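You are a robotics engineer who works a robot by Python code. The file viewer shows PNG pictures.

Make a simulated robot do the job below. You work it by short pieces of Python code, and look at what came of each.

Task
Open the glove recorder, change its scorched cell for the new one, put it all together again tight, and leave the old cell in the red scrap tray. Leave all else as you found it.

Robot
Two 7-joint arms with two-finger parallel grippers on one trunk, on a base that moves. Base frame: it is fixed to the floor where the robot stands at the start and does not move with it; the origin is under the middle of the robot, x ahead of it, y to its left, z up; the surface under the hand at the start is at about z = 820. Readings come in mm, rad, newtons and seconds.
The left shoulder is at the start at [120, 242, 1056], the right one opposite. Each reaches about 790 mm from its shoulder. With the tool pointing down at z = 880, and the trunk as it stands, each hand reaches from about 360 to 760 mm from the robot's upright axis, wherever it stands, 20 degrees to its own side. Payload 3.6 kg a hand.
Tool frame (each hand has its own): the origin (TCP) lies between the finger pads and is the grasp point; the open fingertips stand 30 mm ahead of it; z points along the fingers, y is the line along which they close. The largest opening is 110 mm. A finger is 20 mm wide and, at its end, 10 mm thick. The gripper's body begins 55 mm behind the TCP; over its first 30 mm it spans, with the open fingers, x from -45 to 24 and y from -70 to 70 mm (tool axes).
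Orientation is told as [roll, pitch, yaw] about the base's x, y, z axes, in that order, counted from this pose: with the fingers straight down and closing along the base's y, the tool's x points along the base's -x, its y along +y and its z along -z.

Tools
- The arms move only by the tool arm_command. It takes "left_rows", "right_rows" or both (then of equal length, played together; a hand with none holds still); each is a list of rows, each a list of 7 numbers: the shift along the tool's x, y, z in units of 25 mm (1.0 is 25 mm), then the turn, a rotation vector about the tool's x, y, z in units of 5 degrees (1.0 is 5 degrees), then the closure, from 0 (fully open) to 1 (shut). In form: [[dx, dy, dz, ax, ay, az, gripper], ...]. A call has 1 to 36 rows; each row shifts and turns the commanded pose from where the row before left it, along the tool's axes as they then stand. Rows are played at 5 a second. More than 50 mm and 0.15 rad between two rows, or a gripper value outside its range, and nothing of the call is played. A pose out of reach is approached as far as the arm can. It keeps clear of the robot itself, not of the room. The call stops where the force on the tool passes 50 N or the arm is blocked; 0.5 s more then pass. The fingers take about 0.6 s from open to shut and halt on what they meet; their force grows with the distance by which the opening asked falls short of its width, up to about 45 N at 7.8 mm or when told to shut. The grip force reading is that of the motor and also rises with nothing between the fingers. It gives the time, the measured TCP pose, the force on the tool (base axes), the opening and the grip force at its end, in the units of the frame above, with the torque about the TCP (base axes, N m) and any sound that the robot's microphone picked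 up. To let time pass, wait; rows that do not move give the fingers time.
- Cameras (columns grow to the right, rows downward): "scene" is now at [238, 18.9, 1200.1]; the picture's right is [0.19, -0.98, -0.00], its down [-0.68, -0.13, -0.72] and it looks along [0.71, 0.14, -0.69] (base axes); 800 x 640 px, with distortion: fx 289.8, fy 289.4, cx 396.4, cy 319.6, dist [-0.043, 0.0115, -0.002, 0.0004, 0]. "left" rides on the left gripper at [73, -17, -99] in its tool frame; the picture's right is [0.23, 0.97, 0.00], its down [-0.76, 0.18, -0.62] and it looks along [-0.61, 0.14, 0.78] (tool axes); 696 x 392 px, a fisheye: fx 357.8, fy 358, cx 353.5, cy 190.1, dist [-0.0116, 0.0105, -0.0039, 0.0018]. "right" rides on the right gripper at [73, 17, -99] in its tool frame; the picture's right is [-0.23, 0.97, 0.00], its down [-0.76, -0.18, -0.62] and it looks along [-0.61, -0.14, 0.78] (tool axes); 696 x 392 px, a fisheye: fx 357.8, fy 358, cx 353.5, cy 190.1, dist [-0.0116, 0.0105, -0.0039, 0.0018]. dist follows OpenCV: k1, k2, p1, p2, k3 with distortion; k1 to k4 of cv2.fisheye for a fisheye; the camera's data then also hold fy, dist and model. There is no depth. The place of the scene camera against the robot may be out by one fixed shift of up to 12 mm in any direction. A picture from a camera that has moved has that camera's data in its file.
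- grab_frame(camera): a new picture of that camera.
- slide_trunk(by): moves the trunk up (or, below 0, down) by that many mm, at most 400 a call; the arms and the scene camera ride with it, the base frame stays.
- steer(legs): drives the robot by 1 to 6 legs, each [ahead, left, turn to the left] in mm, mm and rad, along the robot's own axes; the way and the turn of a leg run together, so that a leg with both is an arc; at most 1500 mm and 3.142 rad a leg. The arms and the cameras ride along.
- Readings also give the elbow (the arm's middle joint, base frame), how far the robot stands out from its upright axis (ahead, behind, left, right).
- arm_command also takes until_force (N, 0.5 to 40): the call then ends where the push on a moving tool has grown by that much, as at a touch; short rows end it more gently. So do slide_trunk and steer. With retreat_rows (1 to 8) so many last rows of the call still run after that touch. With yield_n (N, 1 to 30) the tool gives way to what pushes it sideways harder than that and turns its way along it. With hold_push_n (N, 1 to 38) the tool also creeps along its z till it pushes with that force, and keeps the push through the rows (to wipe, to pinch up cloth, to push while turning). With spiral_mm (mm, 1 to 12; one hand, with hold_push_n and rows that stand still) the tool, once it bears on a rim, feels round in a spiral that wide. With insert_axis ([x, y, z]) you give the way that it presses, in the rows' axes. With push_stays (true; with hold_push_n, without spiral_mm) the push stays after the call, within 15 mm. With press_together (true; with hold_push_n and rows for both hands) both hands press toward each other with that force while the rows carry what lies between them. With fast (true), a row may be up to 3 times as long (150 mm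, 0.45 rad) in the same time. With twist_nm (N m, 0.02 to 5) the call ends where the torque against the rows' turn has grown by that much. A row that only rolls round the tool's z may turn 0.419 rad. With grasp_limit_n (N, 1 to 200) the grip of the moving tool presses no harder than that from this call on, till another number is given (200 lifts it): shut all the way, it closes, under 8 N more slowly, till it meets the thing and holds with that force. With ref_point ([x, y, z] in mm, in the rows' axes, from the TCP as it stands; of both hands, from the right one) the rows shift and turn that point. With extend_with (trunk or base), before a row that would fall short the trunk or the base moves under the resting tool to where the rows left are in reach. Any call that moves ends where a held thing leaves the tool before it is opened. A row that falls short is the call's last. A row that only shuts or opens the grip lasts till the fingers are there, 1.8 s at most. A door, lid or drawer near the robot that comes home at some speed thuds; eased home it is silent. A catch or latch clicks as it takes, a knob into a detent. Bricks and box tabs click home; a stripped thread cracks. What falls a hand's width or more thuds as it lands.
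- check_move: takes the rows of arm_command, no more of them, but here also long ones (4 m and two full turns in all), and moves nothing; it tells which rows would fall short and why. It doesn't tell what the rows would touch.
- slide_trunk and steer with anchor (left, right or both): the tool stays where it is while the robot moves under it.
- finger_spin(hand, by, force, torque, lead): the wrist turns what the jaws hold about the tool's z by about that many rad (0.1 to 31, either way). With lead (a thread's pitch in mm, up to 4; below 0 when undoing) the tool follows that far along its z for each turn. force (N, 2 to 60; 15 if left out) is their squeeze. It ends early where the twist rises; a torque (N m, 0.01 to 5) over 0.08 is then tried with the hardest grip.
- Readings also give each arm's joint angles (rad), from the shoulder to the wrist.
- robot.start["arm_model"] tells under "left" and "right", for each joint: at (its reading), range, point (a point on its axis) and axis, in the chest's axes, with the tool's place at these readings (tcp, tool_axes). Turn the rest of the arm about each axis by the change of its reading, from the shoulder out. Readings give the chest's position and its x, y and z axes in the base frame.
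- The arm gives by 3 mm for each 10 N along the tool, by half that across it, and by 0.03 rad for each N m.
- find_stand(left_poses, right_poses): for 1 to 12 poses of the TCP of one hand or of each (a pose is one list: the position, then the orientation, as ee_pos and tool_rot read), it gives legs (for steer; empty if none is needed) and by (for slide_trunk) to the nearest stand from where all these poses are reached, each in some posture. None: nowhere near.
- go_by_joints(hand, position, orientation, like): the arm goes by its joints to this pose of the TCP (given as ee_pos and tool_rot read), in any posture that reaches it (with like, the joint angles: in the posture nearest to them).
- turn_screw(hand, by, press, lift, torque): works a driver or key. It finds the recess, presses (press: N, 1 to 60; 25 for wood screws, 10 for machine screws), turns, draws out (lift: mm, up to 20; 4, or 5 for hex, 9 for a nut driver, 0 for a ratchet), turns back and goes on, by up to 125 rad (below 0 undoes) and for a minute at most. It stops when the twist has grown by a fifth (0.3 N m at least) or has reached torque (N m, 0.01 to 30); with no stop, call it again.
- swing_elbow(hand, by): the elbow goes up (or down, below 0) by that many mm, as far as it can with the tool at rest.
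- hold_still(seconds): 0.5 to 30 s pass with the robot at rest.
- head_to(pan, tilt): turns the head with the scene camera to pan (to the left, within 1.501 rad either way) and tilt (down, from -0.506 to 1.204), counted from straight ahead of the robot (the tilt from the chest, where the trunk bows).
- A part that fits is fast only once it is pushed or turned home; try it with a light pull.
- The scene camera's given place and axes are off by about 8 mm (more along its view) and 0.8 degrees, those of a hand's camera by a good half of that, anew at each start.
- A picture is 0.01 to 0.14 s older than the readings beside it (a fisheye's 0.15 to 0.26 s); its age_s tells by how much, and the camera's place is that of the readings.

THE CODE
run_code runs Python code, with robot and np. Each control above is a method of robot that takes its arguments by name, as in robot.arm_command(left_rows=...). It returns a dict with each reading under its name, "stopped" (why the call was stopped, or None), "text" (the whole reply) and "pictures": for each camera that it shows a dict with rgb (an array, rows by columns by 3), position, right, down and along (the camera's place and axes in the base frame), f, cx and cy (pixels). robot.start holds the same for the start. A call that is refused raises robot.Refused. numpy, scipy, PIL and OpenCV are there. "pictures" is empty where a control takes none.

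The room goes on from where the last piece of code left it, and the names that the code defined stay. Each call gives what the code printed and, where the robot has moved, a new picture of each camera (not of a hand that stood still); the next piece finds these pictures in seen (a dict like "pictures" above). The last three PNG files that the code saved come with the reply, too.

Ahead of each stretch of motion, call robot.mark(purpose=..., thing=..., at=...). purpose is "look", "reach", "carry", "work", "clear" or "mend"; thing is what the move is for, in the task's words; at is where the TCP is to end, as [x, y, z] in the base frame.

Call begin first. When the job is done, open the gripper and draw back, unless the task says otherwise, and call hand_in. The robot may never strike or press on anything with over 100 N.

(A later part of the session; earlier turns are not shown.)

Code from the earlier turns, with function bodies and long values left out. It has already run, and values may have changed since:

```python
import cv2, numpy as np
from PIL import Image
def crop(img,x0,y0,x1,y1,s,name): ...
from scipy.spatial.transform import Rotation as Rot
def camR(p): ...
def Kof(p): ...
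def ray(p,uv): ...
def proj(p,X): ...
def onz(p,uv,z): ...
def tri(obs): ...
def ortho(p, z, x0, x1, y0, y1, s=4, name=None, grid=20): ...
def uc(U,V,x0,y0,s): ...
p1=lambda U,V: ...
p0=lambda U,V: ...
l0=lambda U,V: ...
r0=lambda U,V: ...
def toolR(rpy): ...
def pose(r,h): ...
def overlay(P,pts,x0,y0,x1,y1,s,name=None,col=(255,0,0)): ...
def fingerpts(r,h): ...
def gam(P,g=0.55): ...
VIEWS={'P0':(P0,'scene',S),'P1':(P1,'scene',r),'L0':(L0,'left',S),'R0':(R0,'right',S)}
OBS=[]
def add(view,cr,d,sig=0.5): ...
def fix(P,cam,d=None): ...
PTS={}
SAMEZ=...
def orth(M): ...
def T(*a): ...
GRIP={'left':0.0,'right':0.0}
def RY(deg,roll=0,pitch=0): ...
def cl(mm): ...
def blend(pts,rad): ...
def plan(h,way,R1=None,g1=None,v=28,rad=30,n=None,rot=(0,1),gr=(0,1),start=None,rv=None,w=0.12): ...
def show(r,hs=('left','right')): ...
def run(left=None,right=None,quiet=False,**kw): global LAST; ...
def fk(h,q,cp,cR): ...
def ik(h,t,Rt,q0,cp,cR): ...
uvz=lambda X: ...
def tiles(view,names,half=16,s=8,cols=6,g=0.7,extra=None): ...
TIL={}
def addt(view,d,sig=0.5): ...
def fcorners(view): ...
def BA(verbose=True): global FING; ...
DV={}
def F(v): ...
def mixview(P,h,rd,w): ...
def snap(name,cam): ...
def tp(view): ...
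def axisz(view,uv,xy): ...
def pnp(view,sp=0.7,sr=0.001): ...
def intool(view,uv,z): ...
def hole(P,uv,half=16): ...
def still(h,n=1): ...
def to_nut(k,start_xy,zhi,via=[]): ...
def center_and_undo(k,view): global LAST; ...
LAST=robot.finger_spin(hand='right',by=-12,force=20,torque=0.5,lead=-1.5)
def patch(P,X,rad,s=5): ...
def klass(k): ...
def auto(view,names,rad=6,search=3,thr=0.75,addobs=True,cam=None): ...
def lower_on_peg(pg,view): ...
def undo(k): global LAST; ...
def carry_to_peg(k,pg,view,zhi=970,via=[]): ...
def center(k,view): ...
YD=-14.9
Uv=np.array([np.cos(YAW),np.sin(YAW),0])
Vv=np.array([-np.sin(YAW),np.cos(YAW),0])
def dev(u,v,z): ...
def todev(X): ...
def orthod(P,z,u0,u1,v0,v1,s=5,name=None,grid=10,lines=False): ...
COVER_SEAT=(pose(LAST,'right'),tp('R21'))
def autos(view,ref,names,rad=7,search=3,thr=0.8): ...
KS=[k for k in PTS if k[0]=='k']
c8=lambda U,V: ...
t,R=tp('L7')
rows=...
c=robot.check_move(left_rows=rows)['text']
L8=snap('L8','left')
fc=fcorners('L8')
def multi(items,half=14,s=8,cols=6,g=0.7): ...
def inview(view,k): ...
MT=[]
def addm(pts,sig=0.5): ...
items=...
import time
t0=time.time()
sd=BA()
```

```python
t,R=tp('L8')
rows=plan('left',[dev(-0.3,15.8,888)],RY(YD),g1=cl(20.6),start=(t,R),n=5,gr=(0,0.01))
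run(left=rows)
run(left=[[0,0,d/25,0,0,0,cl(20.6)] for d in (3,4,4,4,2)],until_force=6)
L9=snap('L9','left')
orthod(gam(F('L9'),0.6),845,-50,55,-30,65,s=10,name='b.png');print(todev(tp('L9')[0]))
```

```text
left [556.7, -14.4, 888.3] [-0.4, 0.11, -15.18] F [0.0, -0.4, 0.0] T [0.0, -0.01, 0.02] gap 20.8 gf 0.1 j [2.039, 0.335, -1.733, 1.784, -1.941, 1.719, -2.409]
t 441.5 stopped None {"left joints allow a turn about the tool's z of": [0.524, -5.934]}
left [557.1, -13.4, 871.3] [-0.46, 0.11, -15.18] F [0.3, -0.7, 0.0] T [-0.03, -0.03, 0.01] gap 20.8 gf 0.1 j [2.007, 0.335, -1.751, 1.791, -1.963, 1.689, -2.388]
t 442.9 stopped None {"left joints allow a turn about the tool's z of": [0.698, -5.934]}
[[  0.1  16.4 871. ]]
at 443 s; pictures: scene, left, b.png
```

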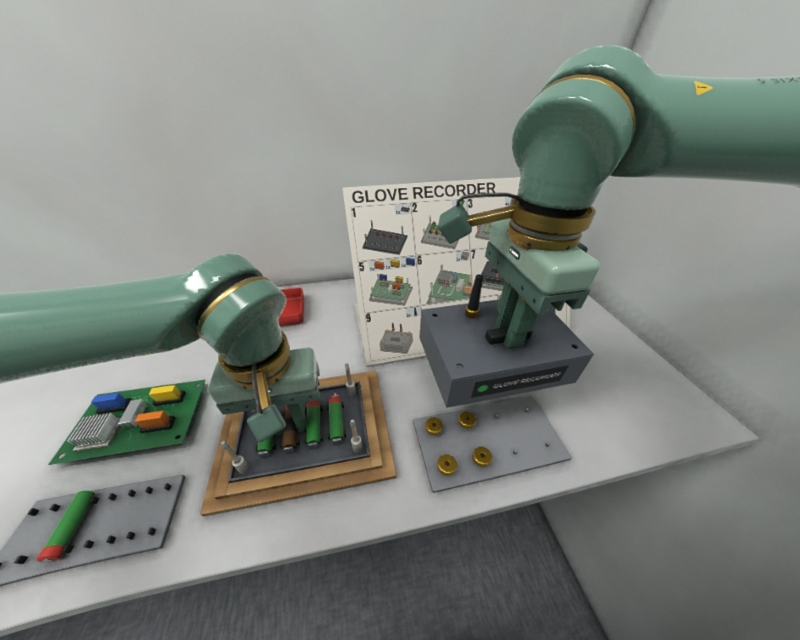

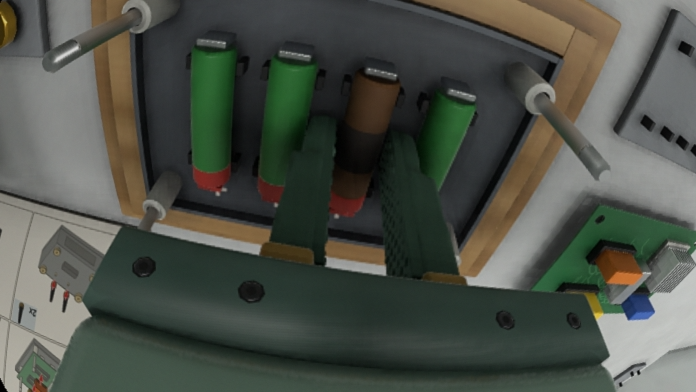

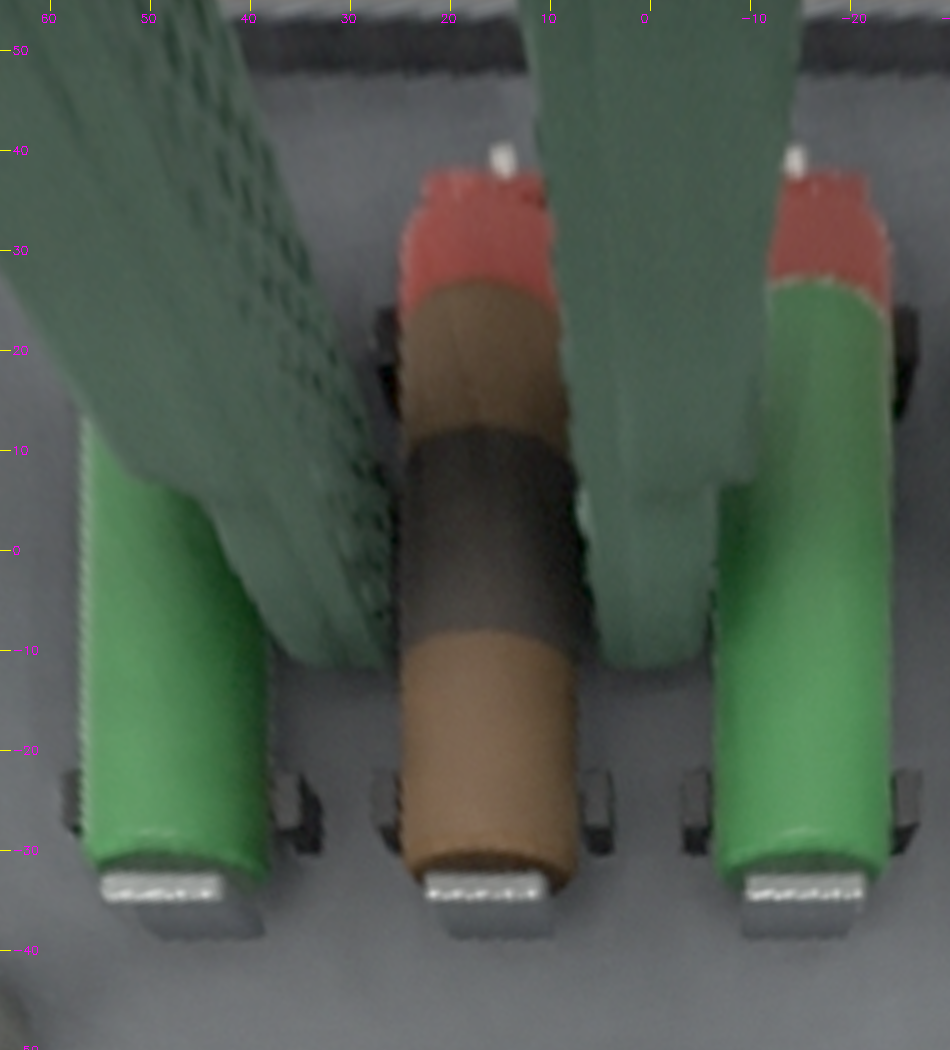

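```python
run(left=[[0,0,0,0,0,0,1]]*3)
L10=snap('L10','left');CELL_SEAT=(pose(LAST,'left'),tp('L10'))
robot.mark(purpose="work", thing="scorched cell (pull out)", at=list(dev(0,16,897)))
t,R=pose(LAST,'left');up=R.T@np.array([0,0,1.])
run(left=[[*(up*d/25),0,0,0,1] for d in [2,3,4,5,5,5,2]],until_force=25)
print(LAST['text'])
L11=snap('L11','left');P12=snap('P12','scene')
a=crop(gam(L10,0.6)['rgb'],230,10,480,250,4,'a.png');crop(gam(L11,0.6)['rgb'],230,10,480,250,4,'b.png')
```

```text
left [556.9, -13.0, 871.0] [-0.46, -0.23, -15.13] F [1.0, -0.4, -0.3] T [-0.04, -0.03, -0.02] gap 16.3 gf 45.4 j [2.007, 0.339, -1.751, 1.798, -1.969, 1.686, -2.379]
t 443.8 stopped None {'left_mean force': [0.51, -0.81, 0.19], 'right_mean force': [0.15, -0.23, -2.29], "left joints allow a turn about the tool's z of": [0.698, -5.934]}
left [556.6, -15.0, 896.5] [-0.46, -0.17, -15.13] F [-0.9, 0.1, -3.5] T [-0.01, -0.02, 0.0] gap 16.3 gf 45.2 j [2.059, 0.34, -1.728, 1.792, -1.929, 1.726, -2.409]
t 445.6 stopped None {"left joints allow a turn about the tool's z of": [0.524, -5.934]}
t: 445.6
left_ee_pos: [556.6, -15.0, 896.5]
left_tool_rot: [-0.008, -0.003, -0.264]
left_force: [-0.9, 0.1, -3.5]
left_wrist_torque: [-0.01, -0.02, 0.0]
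left_finger_gap: 16.3
left_grasp_force: 45.2
left_joint angles: [2.059, 0.34, -1.728, 1.792, -1.929, 1.726, -2.409]
left_elbow: [514.4, 273.9, 1118.8]
right_ee_pos: [469.7, -291.4, 1003.4]
right_tool_rot: [-0.003, -0.005, -1.832]
right_force: [0.8, -1.3, -2.1]
right_wrist_torque: [0.04, 0.05, 0.03]
right_finger_gap: 15.5
right_grasp_force: 44.8
right_joint angles: [2.578, 0.99, -1.95, 2.147, -1.738, 1.923, -0.951]
right_elbow: [286.4, -514.2, 1182.3]
left joints allow a turn about the tool's z of: [0.524, -5.934]
trunk travel left (down, up): [-179.0, 584.0]
robot x, y, heading: [70.9, -0.5, -0.097]
stands out: [547.0, 315.0, 377.0, 558.0]
chest position: [166.9, -13.6, 1065.3]
chest axes: [[0.956, -0.0953, -0.2775], [0.0992, 0.9951, 0.0002], [0.2761, -0.0277, 0.9607]]
head pan, tilt: [-0.353, 0.702]
at 446 s; pictures: scene, left, a.png, b.png
```

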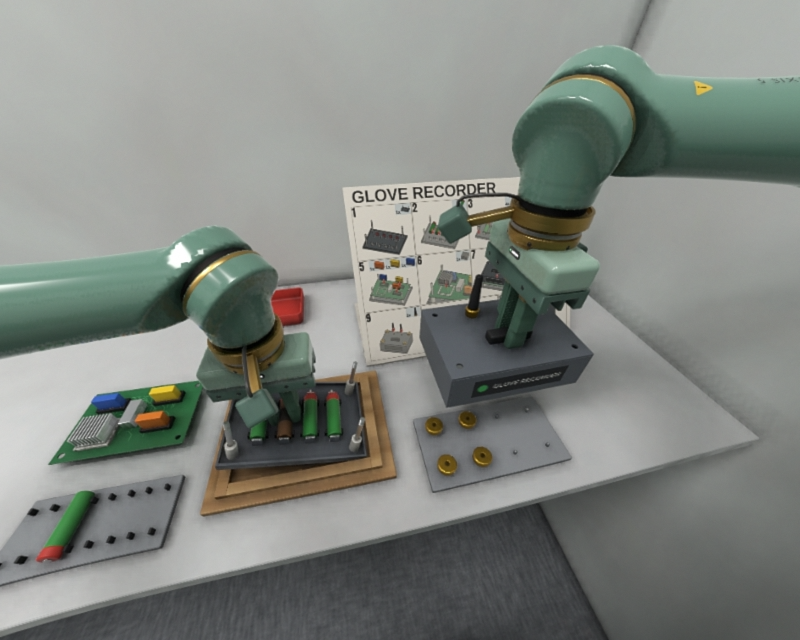

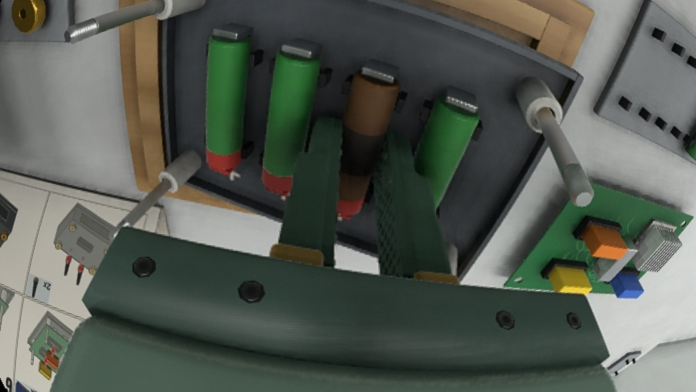

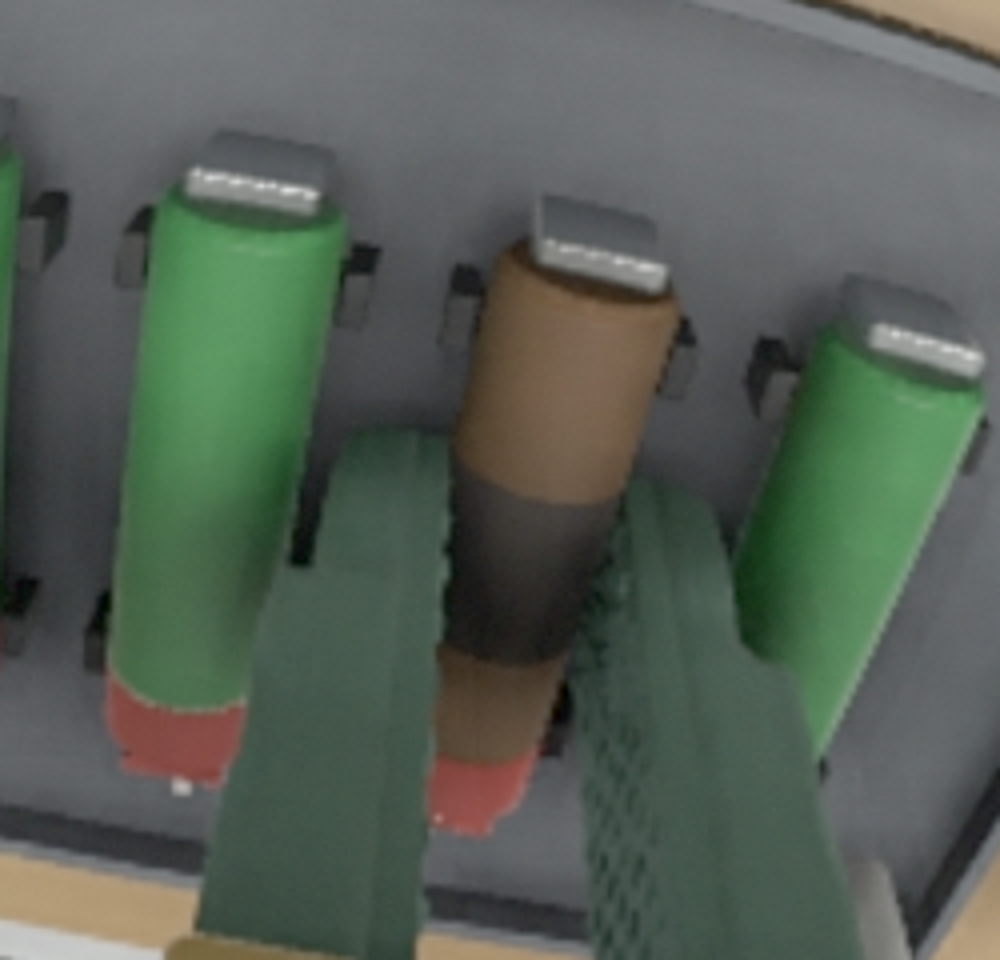

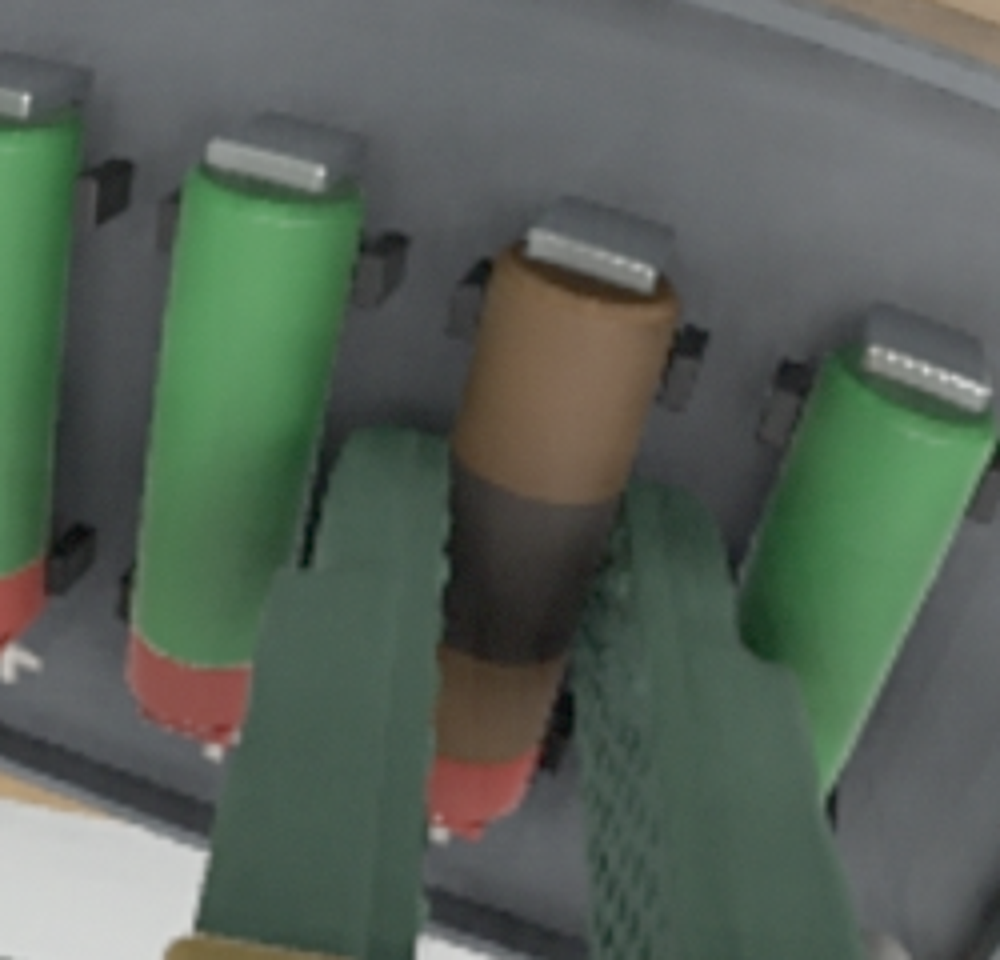

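```python
crop(gam(P12,0.75)['rgb'],190,345,410,520,6,'a.png')
crop(gam(L11,0.7)['rgb'],50,0,300,240,4,'b.png')
crop(gam(L10,0.7)['rgb'],30,0,280,240,4,'c.png')
```

```text
at 446 s; pictures: a.png, b.png, c.png
```

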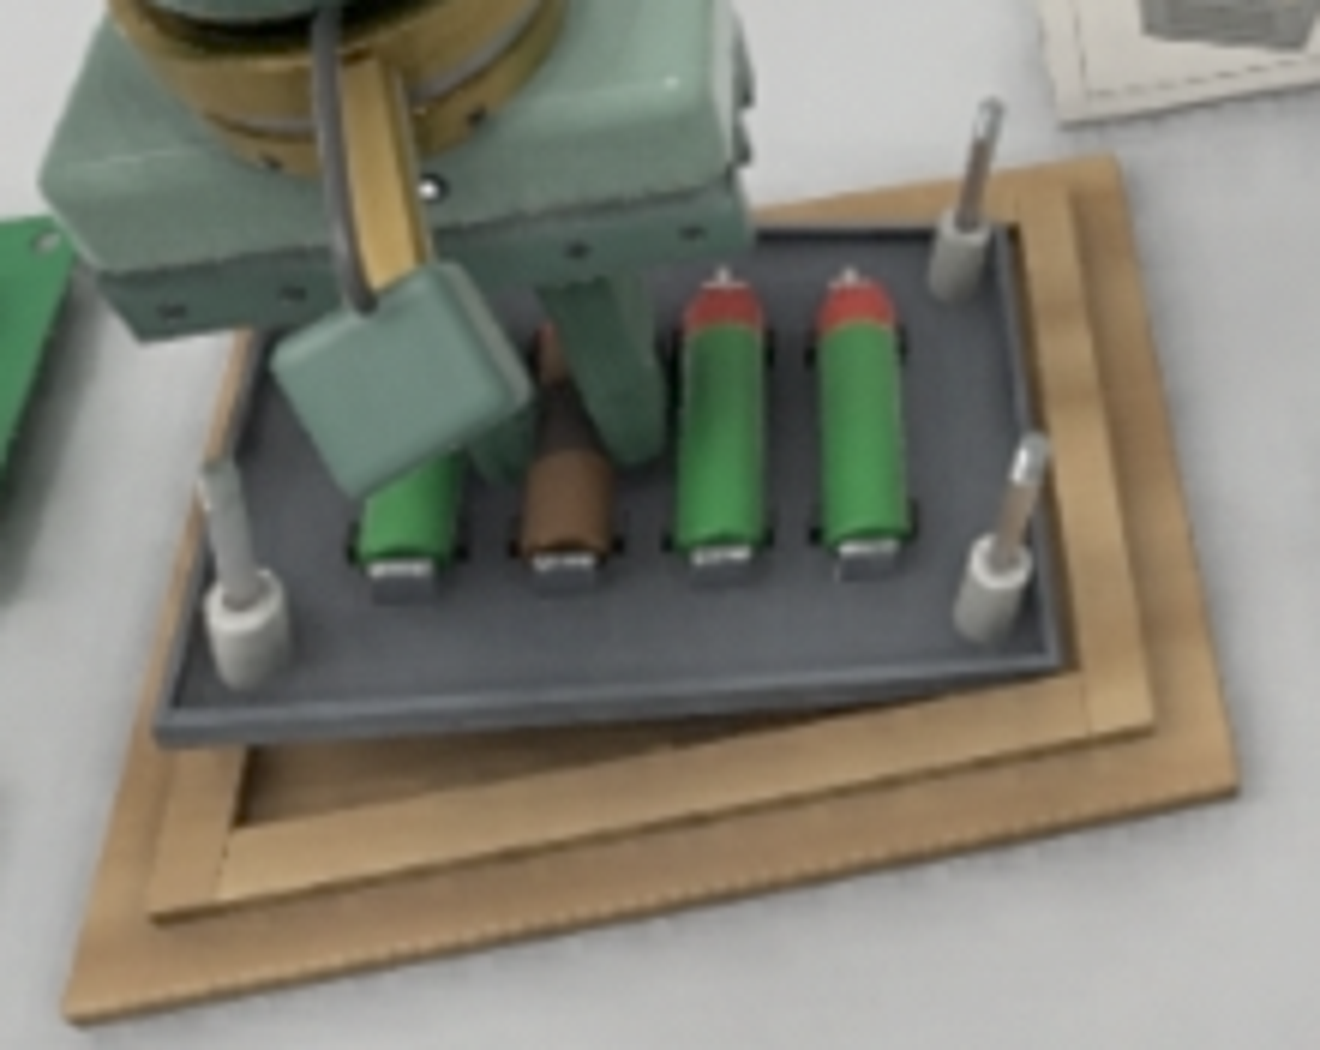

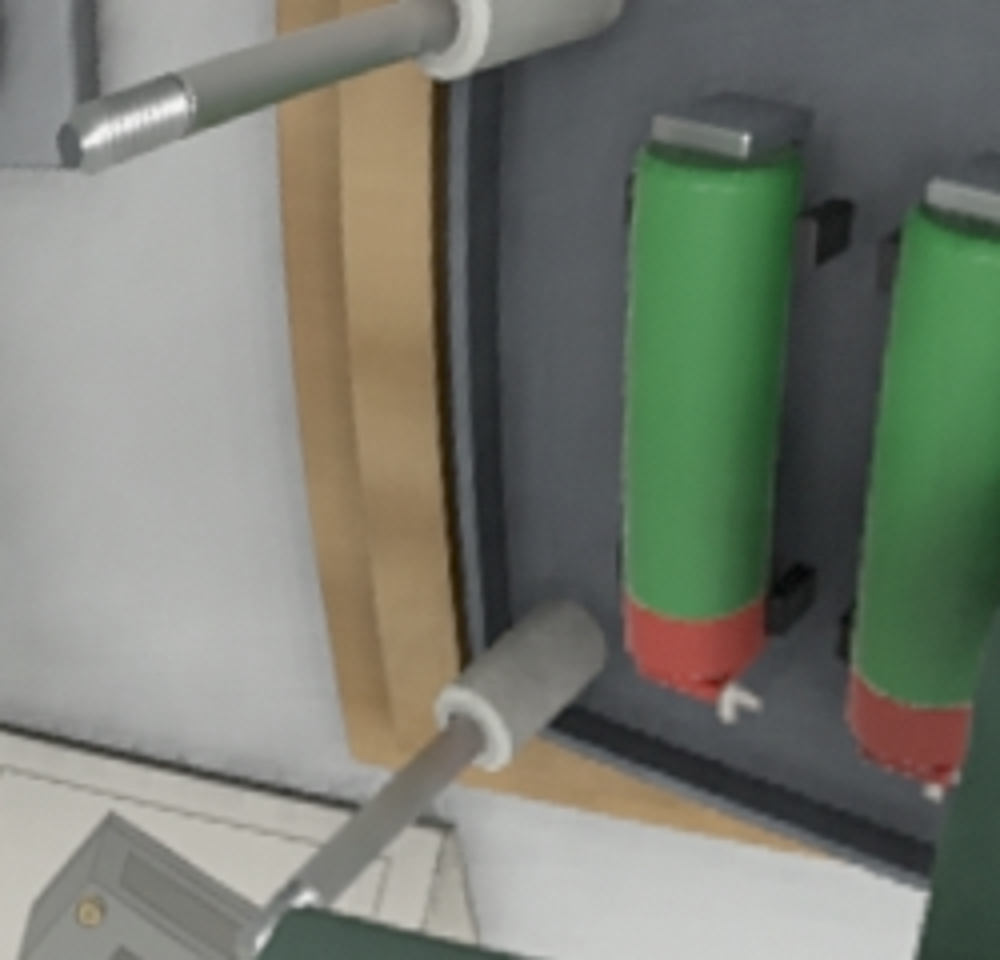

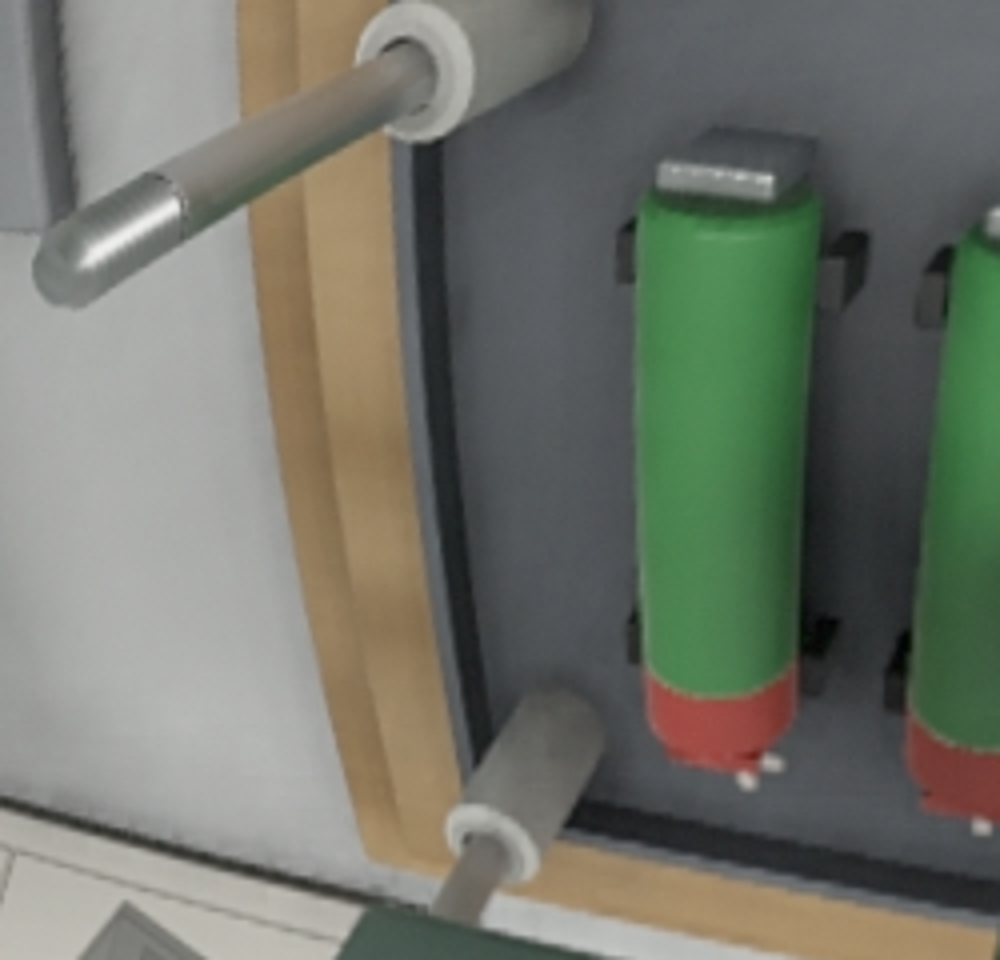

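```python
robot.mark(purpose="mend", thing="base of the glove recorder (set back in its frame)", at=list(dev(0,16,871)))
run(left=[[*(-up*d/25),0,0,0,1] for d in [2,4,4,4,3,3,2,2,1,1]],until_force=10)
L12=snap('L12','left');P13=snap('P13','scene')
crop(gam(P13,0.75)['rgb'],190,345,410,520,6,'a.png')
Image.fromarray((0.5*L12['rgb']+0.5*L10['rgb']).astype(np.uint8)).resize((1392,784)).save('b.png')
autos('P3','P2',KS+['woodFL','plFL','plFR','plBL','pF2','pF3']);pnp('P3',2,0.003)
orthod(F('P3'),822,-160,320,-700,130,s=1.6,name='c.png',grid=20)
```

```text
left [556.9, -14.4, 871.0] [-0.34, -0.06, -15.07] F [-0.1, 0.5, -3.8] T [-0.01, 0.05, 0.06] gap 16.3 gf 45.4 j [1.995, 0.34, -1.737, 1.794, -1.983, 1.703, -2.388]
t 447.9 stopped None {"left joints allow a turn about the tool's z of": [0.698, -5.934]}
{'woodFL': (0.99, np.float64(0.8), np.float64(-0.2)), 'plFL': (0.99, np.float64(0.4), np.float64(-0.6)), 'plFR': (0.99, np.float64(0.4), np.float64(-1.4)), 'plBL': (0.94, np.float64(1.6), np.float64(-1.0)), 'pF2': (0.96, np.float64(0.4), np.float64(-0.6)), 'pF3': (0.96, np.float64(0.2), np.float64(-1.2)), 'kF0': (0.99, np.float64(0.6), np.float64(-0.6)), 'kF1': (0.99, np.float64(0.6), np.float64(-0.6)), 'kF2': (0.99, np.float64(0.6), np.float64(-0.6)), 'kF3': (0.99, np.float64(0.6), np.float64(-0.4)), 'kB0': (0.99, np.float64(0.8), np.float64(-0.2)), 'kB1': (0.99, np.float64(0.6), np.float64(-0.6)), 'kB2': (0.99, np.float64(0.8), np.float64(-0.4)), 'kB3': (0.99, np.float64(0.6), np.float64(-0.4)), 'kB6': (1.0, np.float64(0.4), np.float64(-0.6))}
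P3 dv [0.1 0.4 0.1] rms 0.22
at 448 s; pictures: scene, left, a.png, b.png, c.png
```

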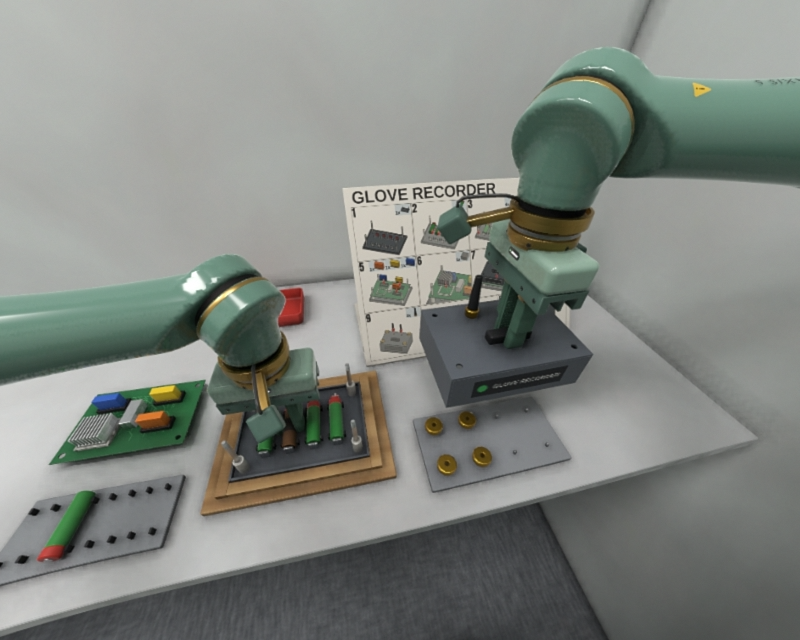

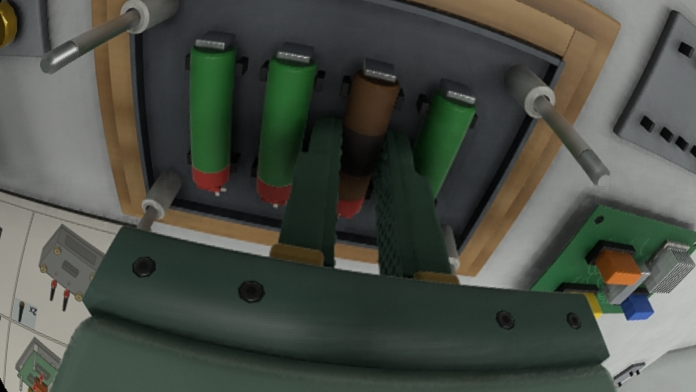

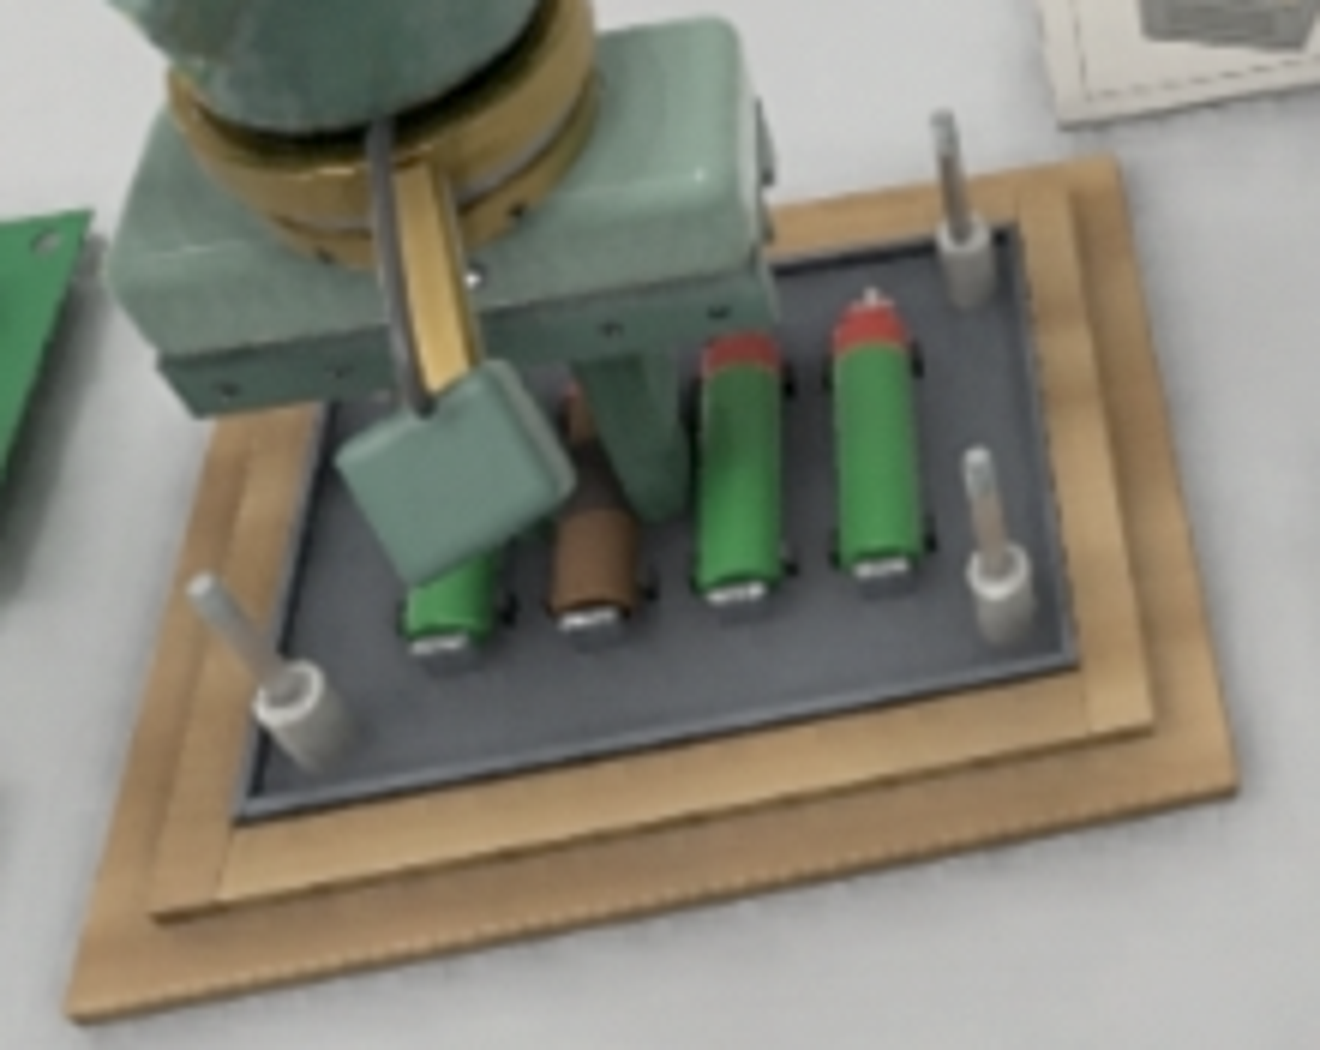

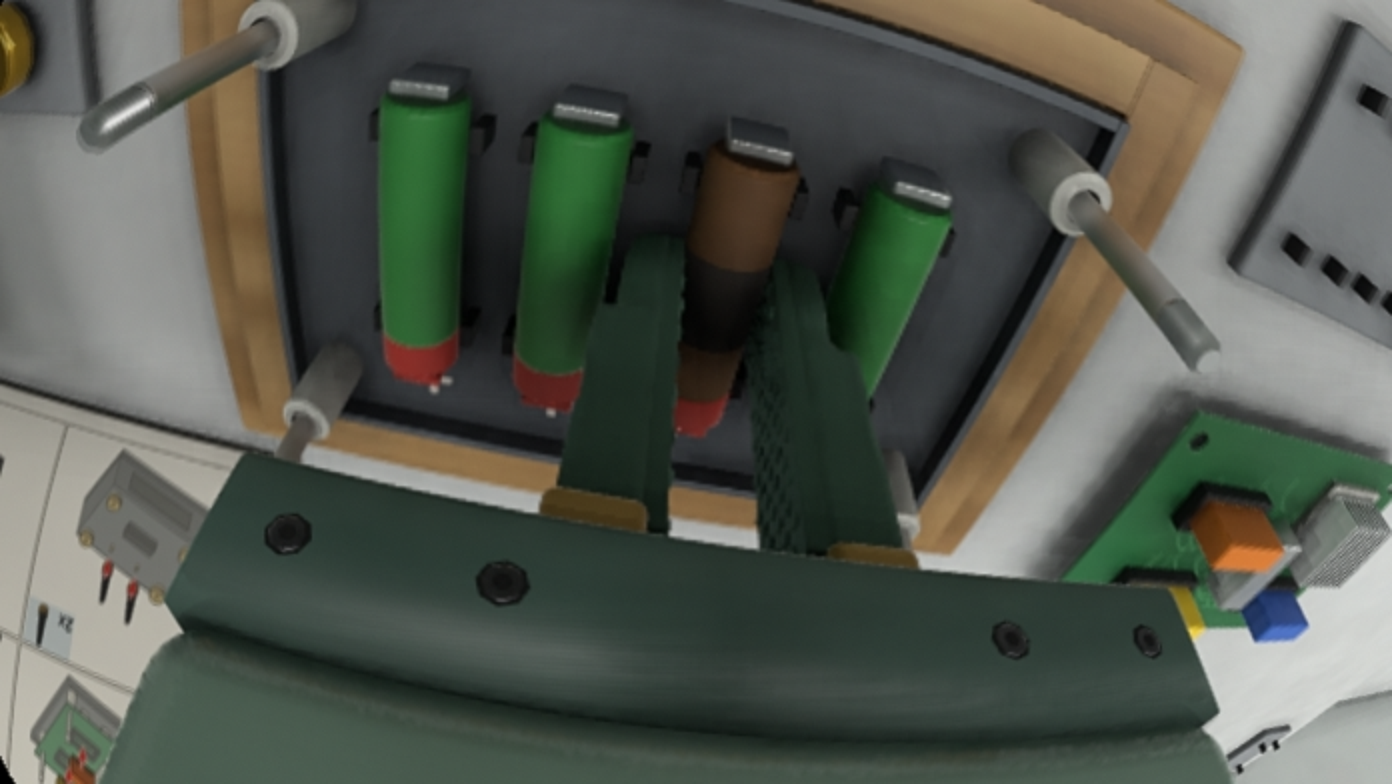

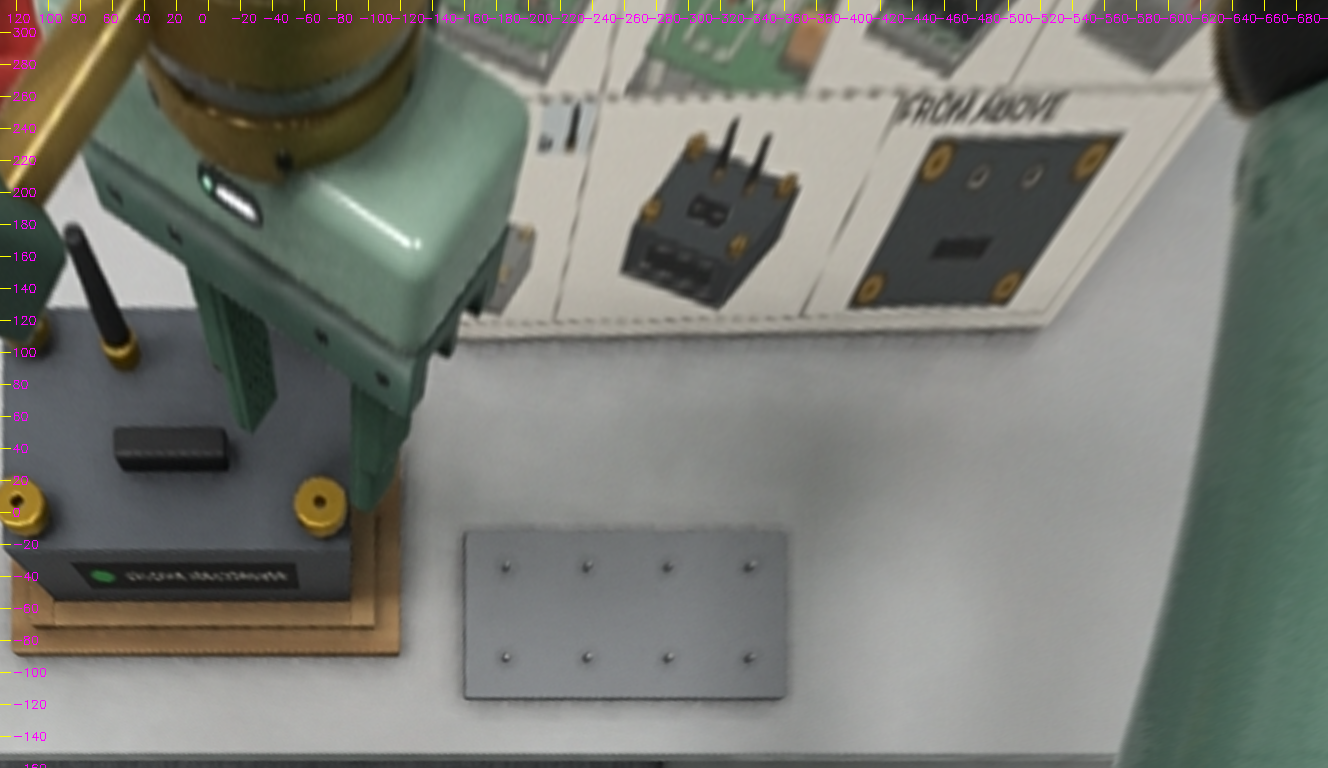

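```python
RCOV=COVER_SEAT[0][1]
RPARK=Rot.from_rotvec(np.radians(1.5)*Vv).as_matrix()@RCOV
CP=dev(23,-340,913)
robot.mark(purpose="carry", thing="cover of the glove recorder (set down to free the hand)", at=list(CP))
rows=plan('right',[dev(23,-340,985),dev(23,-340,928)],RPARK,rad=30,v=20)
c=robot.check_move(right_rows=rows)['text'];assert 'every' in c,c
cp=np.array(LAST['chest position']);cR=np.array(LAST['chest axes']).T
q,e=ik('right',dev(23,-340,928),RPARK,np.array(LAST['right_joint angles']),cp,cR);el=uvz(fk('right',q,cp,cR)[2][3]);print(q,el)
assert el[0,1]>-465
run(right=rows);print(uvz(LAST['right_elbow']),todev(LAST['right_ee_pos']))
R23=snap('R23','right');P14=snap('P14','scene')
crop(gam(P14,0.75)['rgb'],400,300,640,500,5,'a.png')
```

```text
[ 2.5  1.2 -2.1  2.1 -1.9  1.8 -1.1] [[ 395.3 -456.  1135.1]]
right [487.8, -363.4, 927.8] [-1.43, -0.52, -104.97] F [0.8, -0.9, -1.6] T [0.03, 0.06, 0.02] gap 15.5 gf 44.9 j [2.454, 1.155, -2.086, 2.091, -1.909, 1.834, -1.124]
t 450.2 stopped None {"right joints allow a turn about the tool's z of": [4.189, -1.92]}
[[ 394.6 -456.7 1134.5]] [[  23.  -339.2  927.8]]
at 450 s; pictures: scene, right, a.png
```

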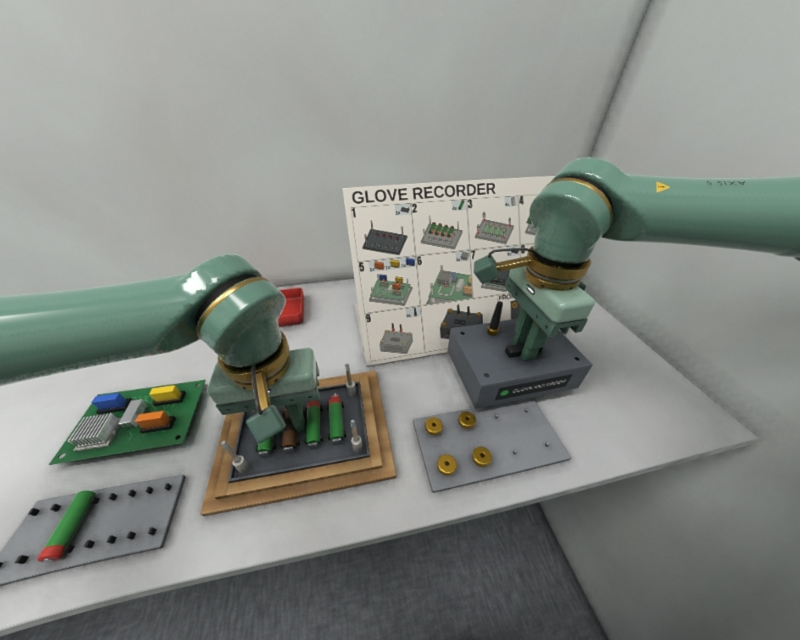

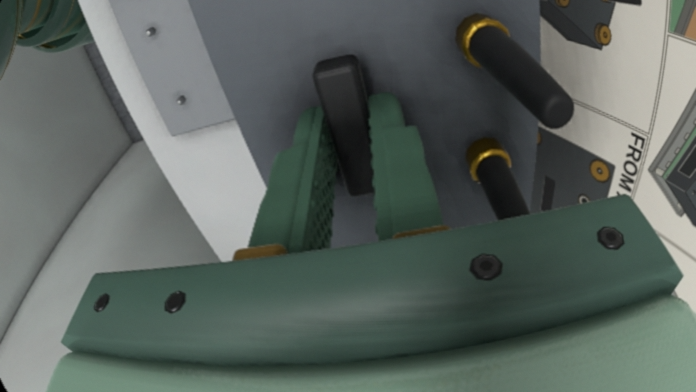

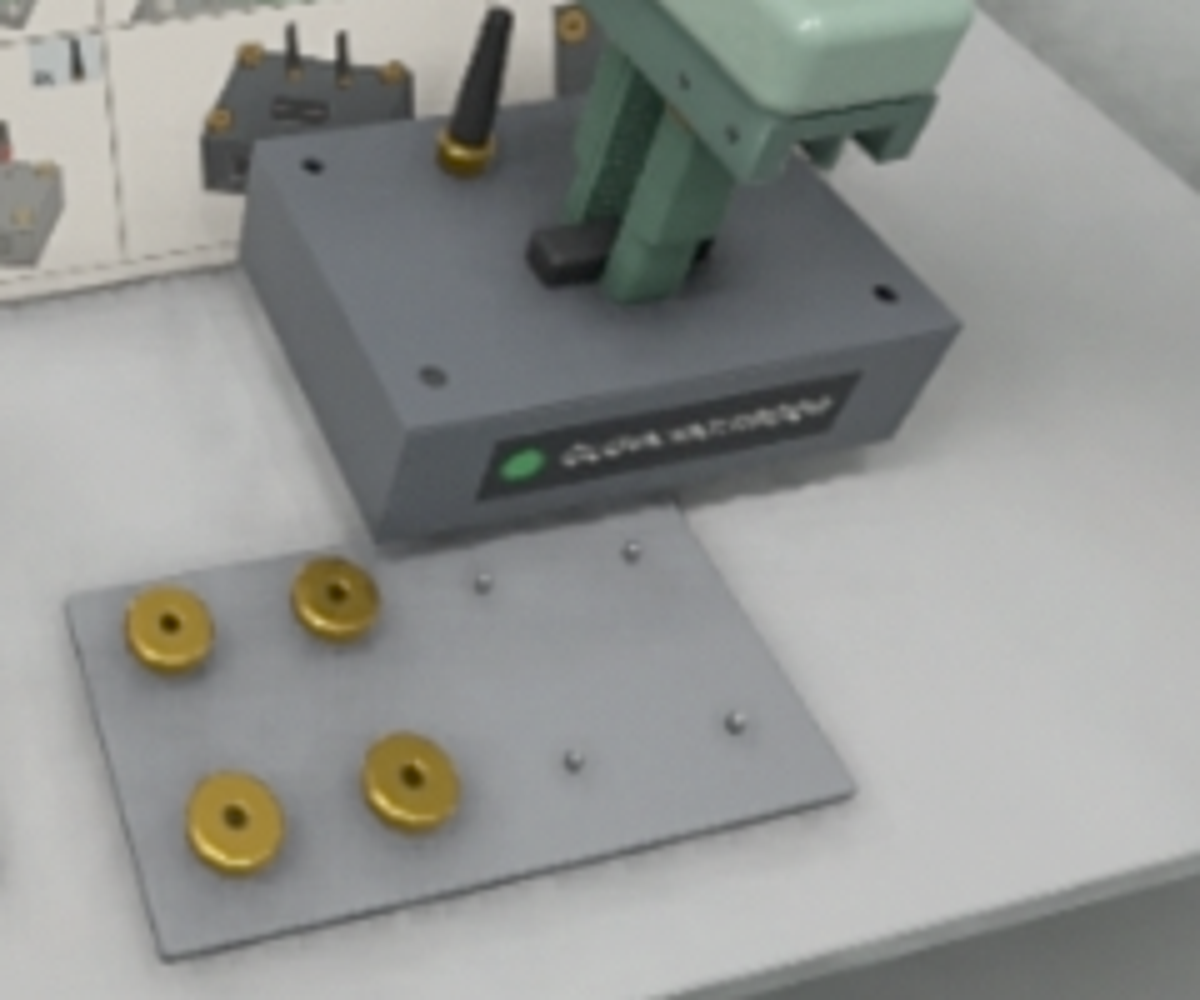

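```python
DV['P14']=DV['P11'].copy()
print(todev(onz(F('P14'),[uc(378,545,400,300,5),uc(893,435,400,300,5)],840)),todev(onz(F('P14'),[uc(240,262,400,300,5)],837)),todev([PTS['pB1'],PTS['pB2'],PTS['pB3']]))
t,R=pose(LAST,'right');dn=R.T@np.array([0,0,-1.])
run(right=[[*(dn*2.5/25),0,0,0,1]]*9,until_force=6)
R24=snap('R24','right');COVER_PARK=(pose(LAST,'right'),tp('R24'));print(todev(tp('R24')[0]))
```

```text
[[ -24.7 -253.   840. ]
 [ -22.3 -432.6  840. ]] [[  96.7 -251.8  837. ]] [[ -36.9 -234.9  828.7]
 [ -37.1 -284.6  828.7]
 [ -37.1 -334.8  828.7]]
right [488.2, -362.9, 912.3] [-1.66, -0.06, -104.74] F [0.6, 0.0, -0.8] T [0.02, 0.06, 0.0] gap 15.5 gf 45.1 j [2.407, 1.161, -2.087, 2.094, -1.918, 1.789, -1.103]
t 452.5 stopped stopped in row 9 (right hand): the force on the tool changed by as much as was asked; the commanded pose now lies on the row's line, as far along as the tool got {"right joints allow a turn about the tool's z of": [4.189, -1.92], 'stopped in row 9 (right hand)': "the force on the tool changed by as much as was asked; the commanded pose now lies on the row's line, as far along as the tool got"}
[[  23.8 -339.5  911. ]]
at 452 s; pictures: scene, right
```

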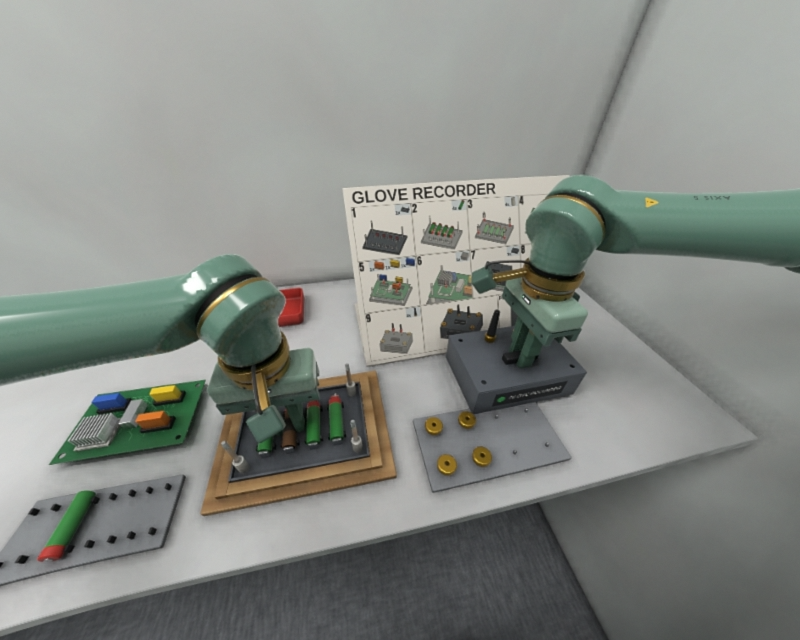

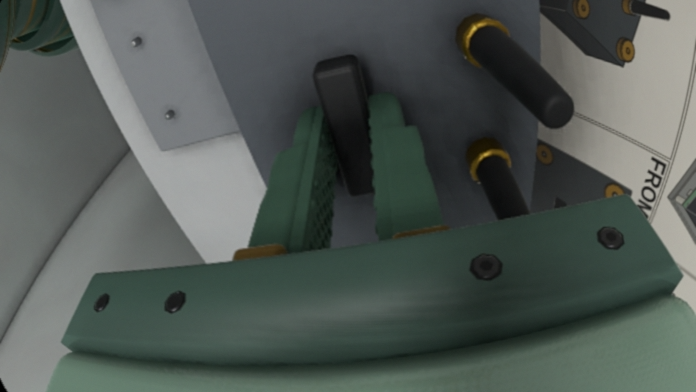

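```python
TH=55
RH=Rot.from_rotvec(np.radians(TH)*Uv).as_matrix()@RY(YD-90)
HOLD=dev(0,-47.5,854)-RH@np.array([-10,0,30.]);print(todev(HOLD))
t,R=pose(LAST,'right');g0=GRIP['right'];GRIP['right']=cl(30)
rowsH=plan('right',[[t[0],t[1],968],dev(0,-90,955),HOLD+[0,0,12]],RH,g1=cl(1),rad=[35,45],rot=(0.2,0.85),gr=(0.25,0.6));GRIP['right']=g0
dnH=RH.T@np.array([0,0,-1.])
c=robot.check_move(right_rows=[[0,0,0,0,0,0,cl(30)]]+rowsH+[[*(dnH*15/25),0,0,0,cl(1)]]);print(len(rowsH),c['text'])
q=np.array(LAST['right_joint angles']);tt,RR=t,R
for rw in rowsH:
    tt=tt+RR@(np.array(rw[:3])*25);RR=RR@Rot.from_rotvec(np.radians(np.array(rw[3:6])*5)).as_matrix()
    q,e=ik('right',tt,RR,q,cp,cR)
    print(todev(tt),uvz(fk('right',q,cp,cR)[2][3]),np.round(q,2).tolist())
```

```text
[[ -0.  -66.3 879.4]]
16 every row is in reach
[[  23.3 -338.7  916.8]] [[ 397.7 -456.  1129.1]] [2.41, 1.15, -2.08, 2.09, -1.91, 1.8, -1.11]
[[  23.3 -338.7  930.4]] [[ 396.3 -455.7 1133.9]] [2.44, 1.15, -2.07, 2.08, -1.9, 1.84, -1.13]
[[  23.1 -336.2  952.7]] [[ 395.7 -453.4 1142.8]] [2.49, 1.14, -2.06, 2.06, -1.88, 1.89, -1.16]
[[  21.  -314.2  966. ]] [[ 407.  -440.8 1154.1]] [2.49, 1.07, -2.02, 2.06, -1.84, 1.9, -1.11]
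[[  18.5 -287.2  965.3]] [[ 412.3 -438.6 1148.6]] [2.44, 1.07, -1.96, 2.07, -1.75, 1.79, -1.02]
[[  16.  -260.2  963.9]] [[ 416.8 -437.5 1141.2]] [2.38, 1.07, -1.9, 2.09, -1.68, 1.66, -0.94]
[[  13.4 -233.2  962.5]] [[ 421.8 -435.9 1133.3]] [2.31, 1.06, -1.84, 2.11, -1.61, 1.52, -0.86]
[[  10.9 -206.3  961.1]] [[ 427.3 -433.4 1124.9]] [2.25, 1.06, -1.8, 2.13, -1.55, 1.38, -0.79]
[[   8.4 -179.3  959.7]] [[ 433.6 -430.  1115.7]] [2.18, 1.04, -1.75, 2.14, -1.51, 1.23, -0.72]
[[   5.8 -152.3  958.3]] [[ 440.9 -425.2 1105.6]] [2.11, 1.02, -1.72, 2.16, -1.48, 1.08, -0.66]
[[   3.3 -125.3  956.4]] [[ 449.1 -418.7 1094.1]] [2.04, 1.0, -1.69, 2.17, -1.46, 0.93, -0.59]
[[  1.2 -99.7 948.4]] [[ 457.7 -411.  1078.4]] [1.95, 0.97, -1.67, 2.18, -1.47, 0.76, -0.53]
[[  0.  -81.  929.4]] [[ 466.3 -401.5 1063. ]] [1.87, 0.93, -1.68, 2.17, -1.52, 0.64, -0.48]
[[ -0.  -72.6 908.4]] [[ 472.4 -393.4 1054.2]] [1.84, 0.89, -1.71, 2.16, -1.57, 0.59, -0.45]
[[  0.  -67.9 895.6]] [[ 475.8 -388.5 1048.5]] [1.81, 0.87, -1.73, 2.14, -1.6, 0.56, -0.43]
[[ -0.  -66.3 891.4]] [[ 476.9 -386.8 1046.6]] [1.81, 0.87, -1.73, 2.14, -1.61, 0.55, -0.42]
at 452 s; pictures: scene
```

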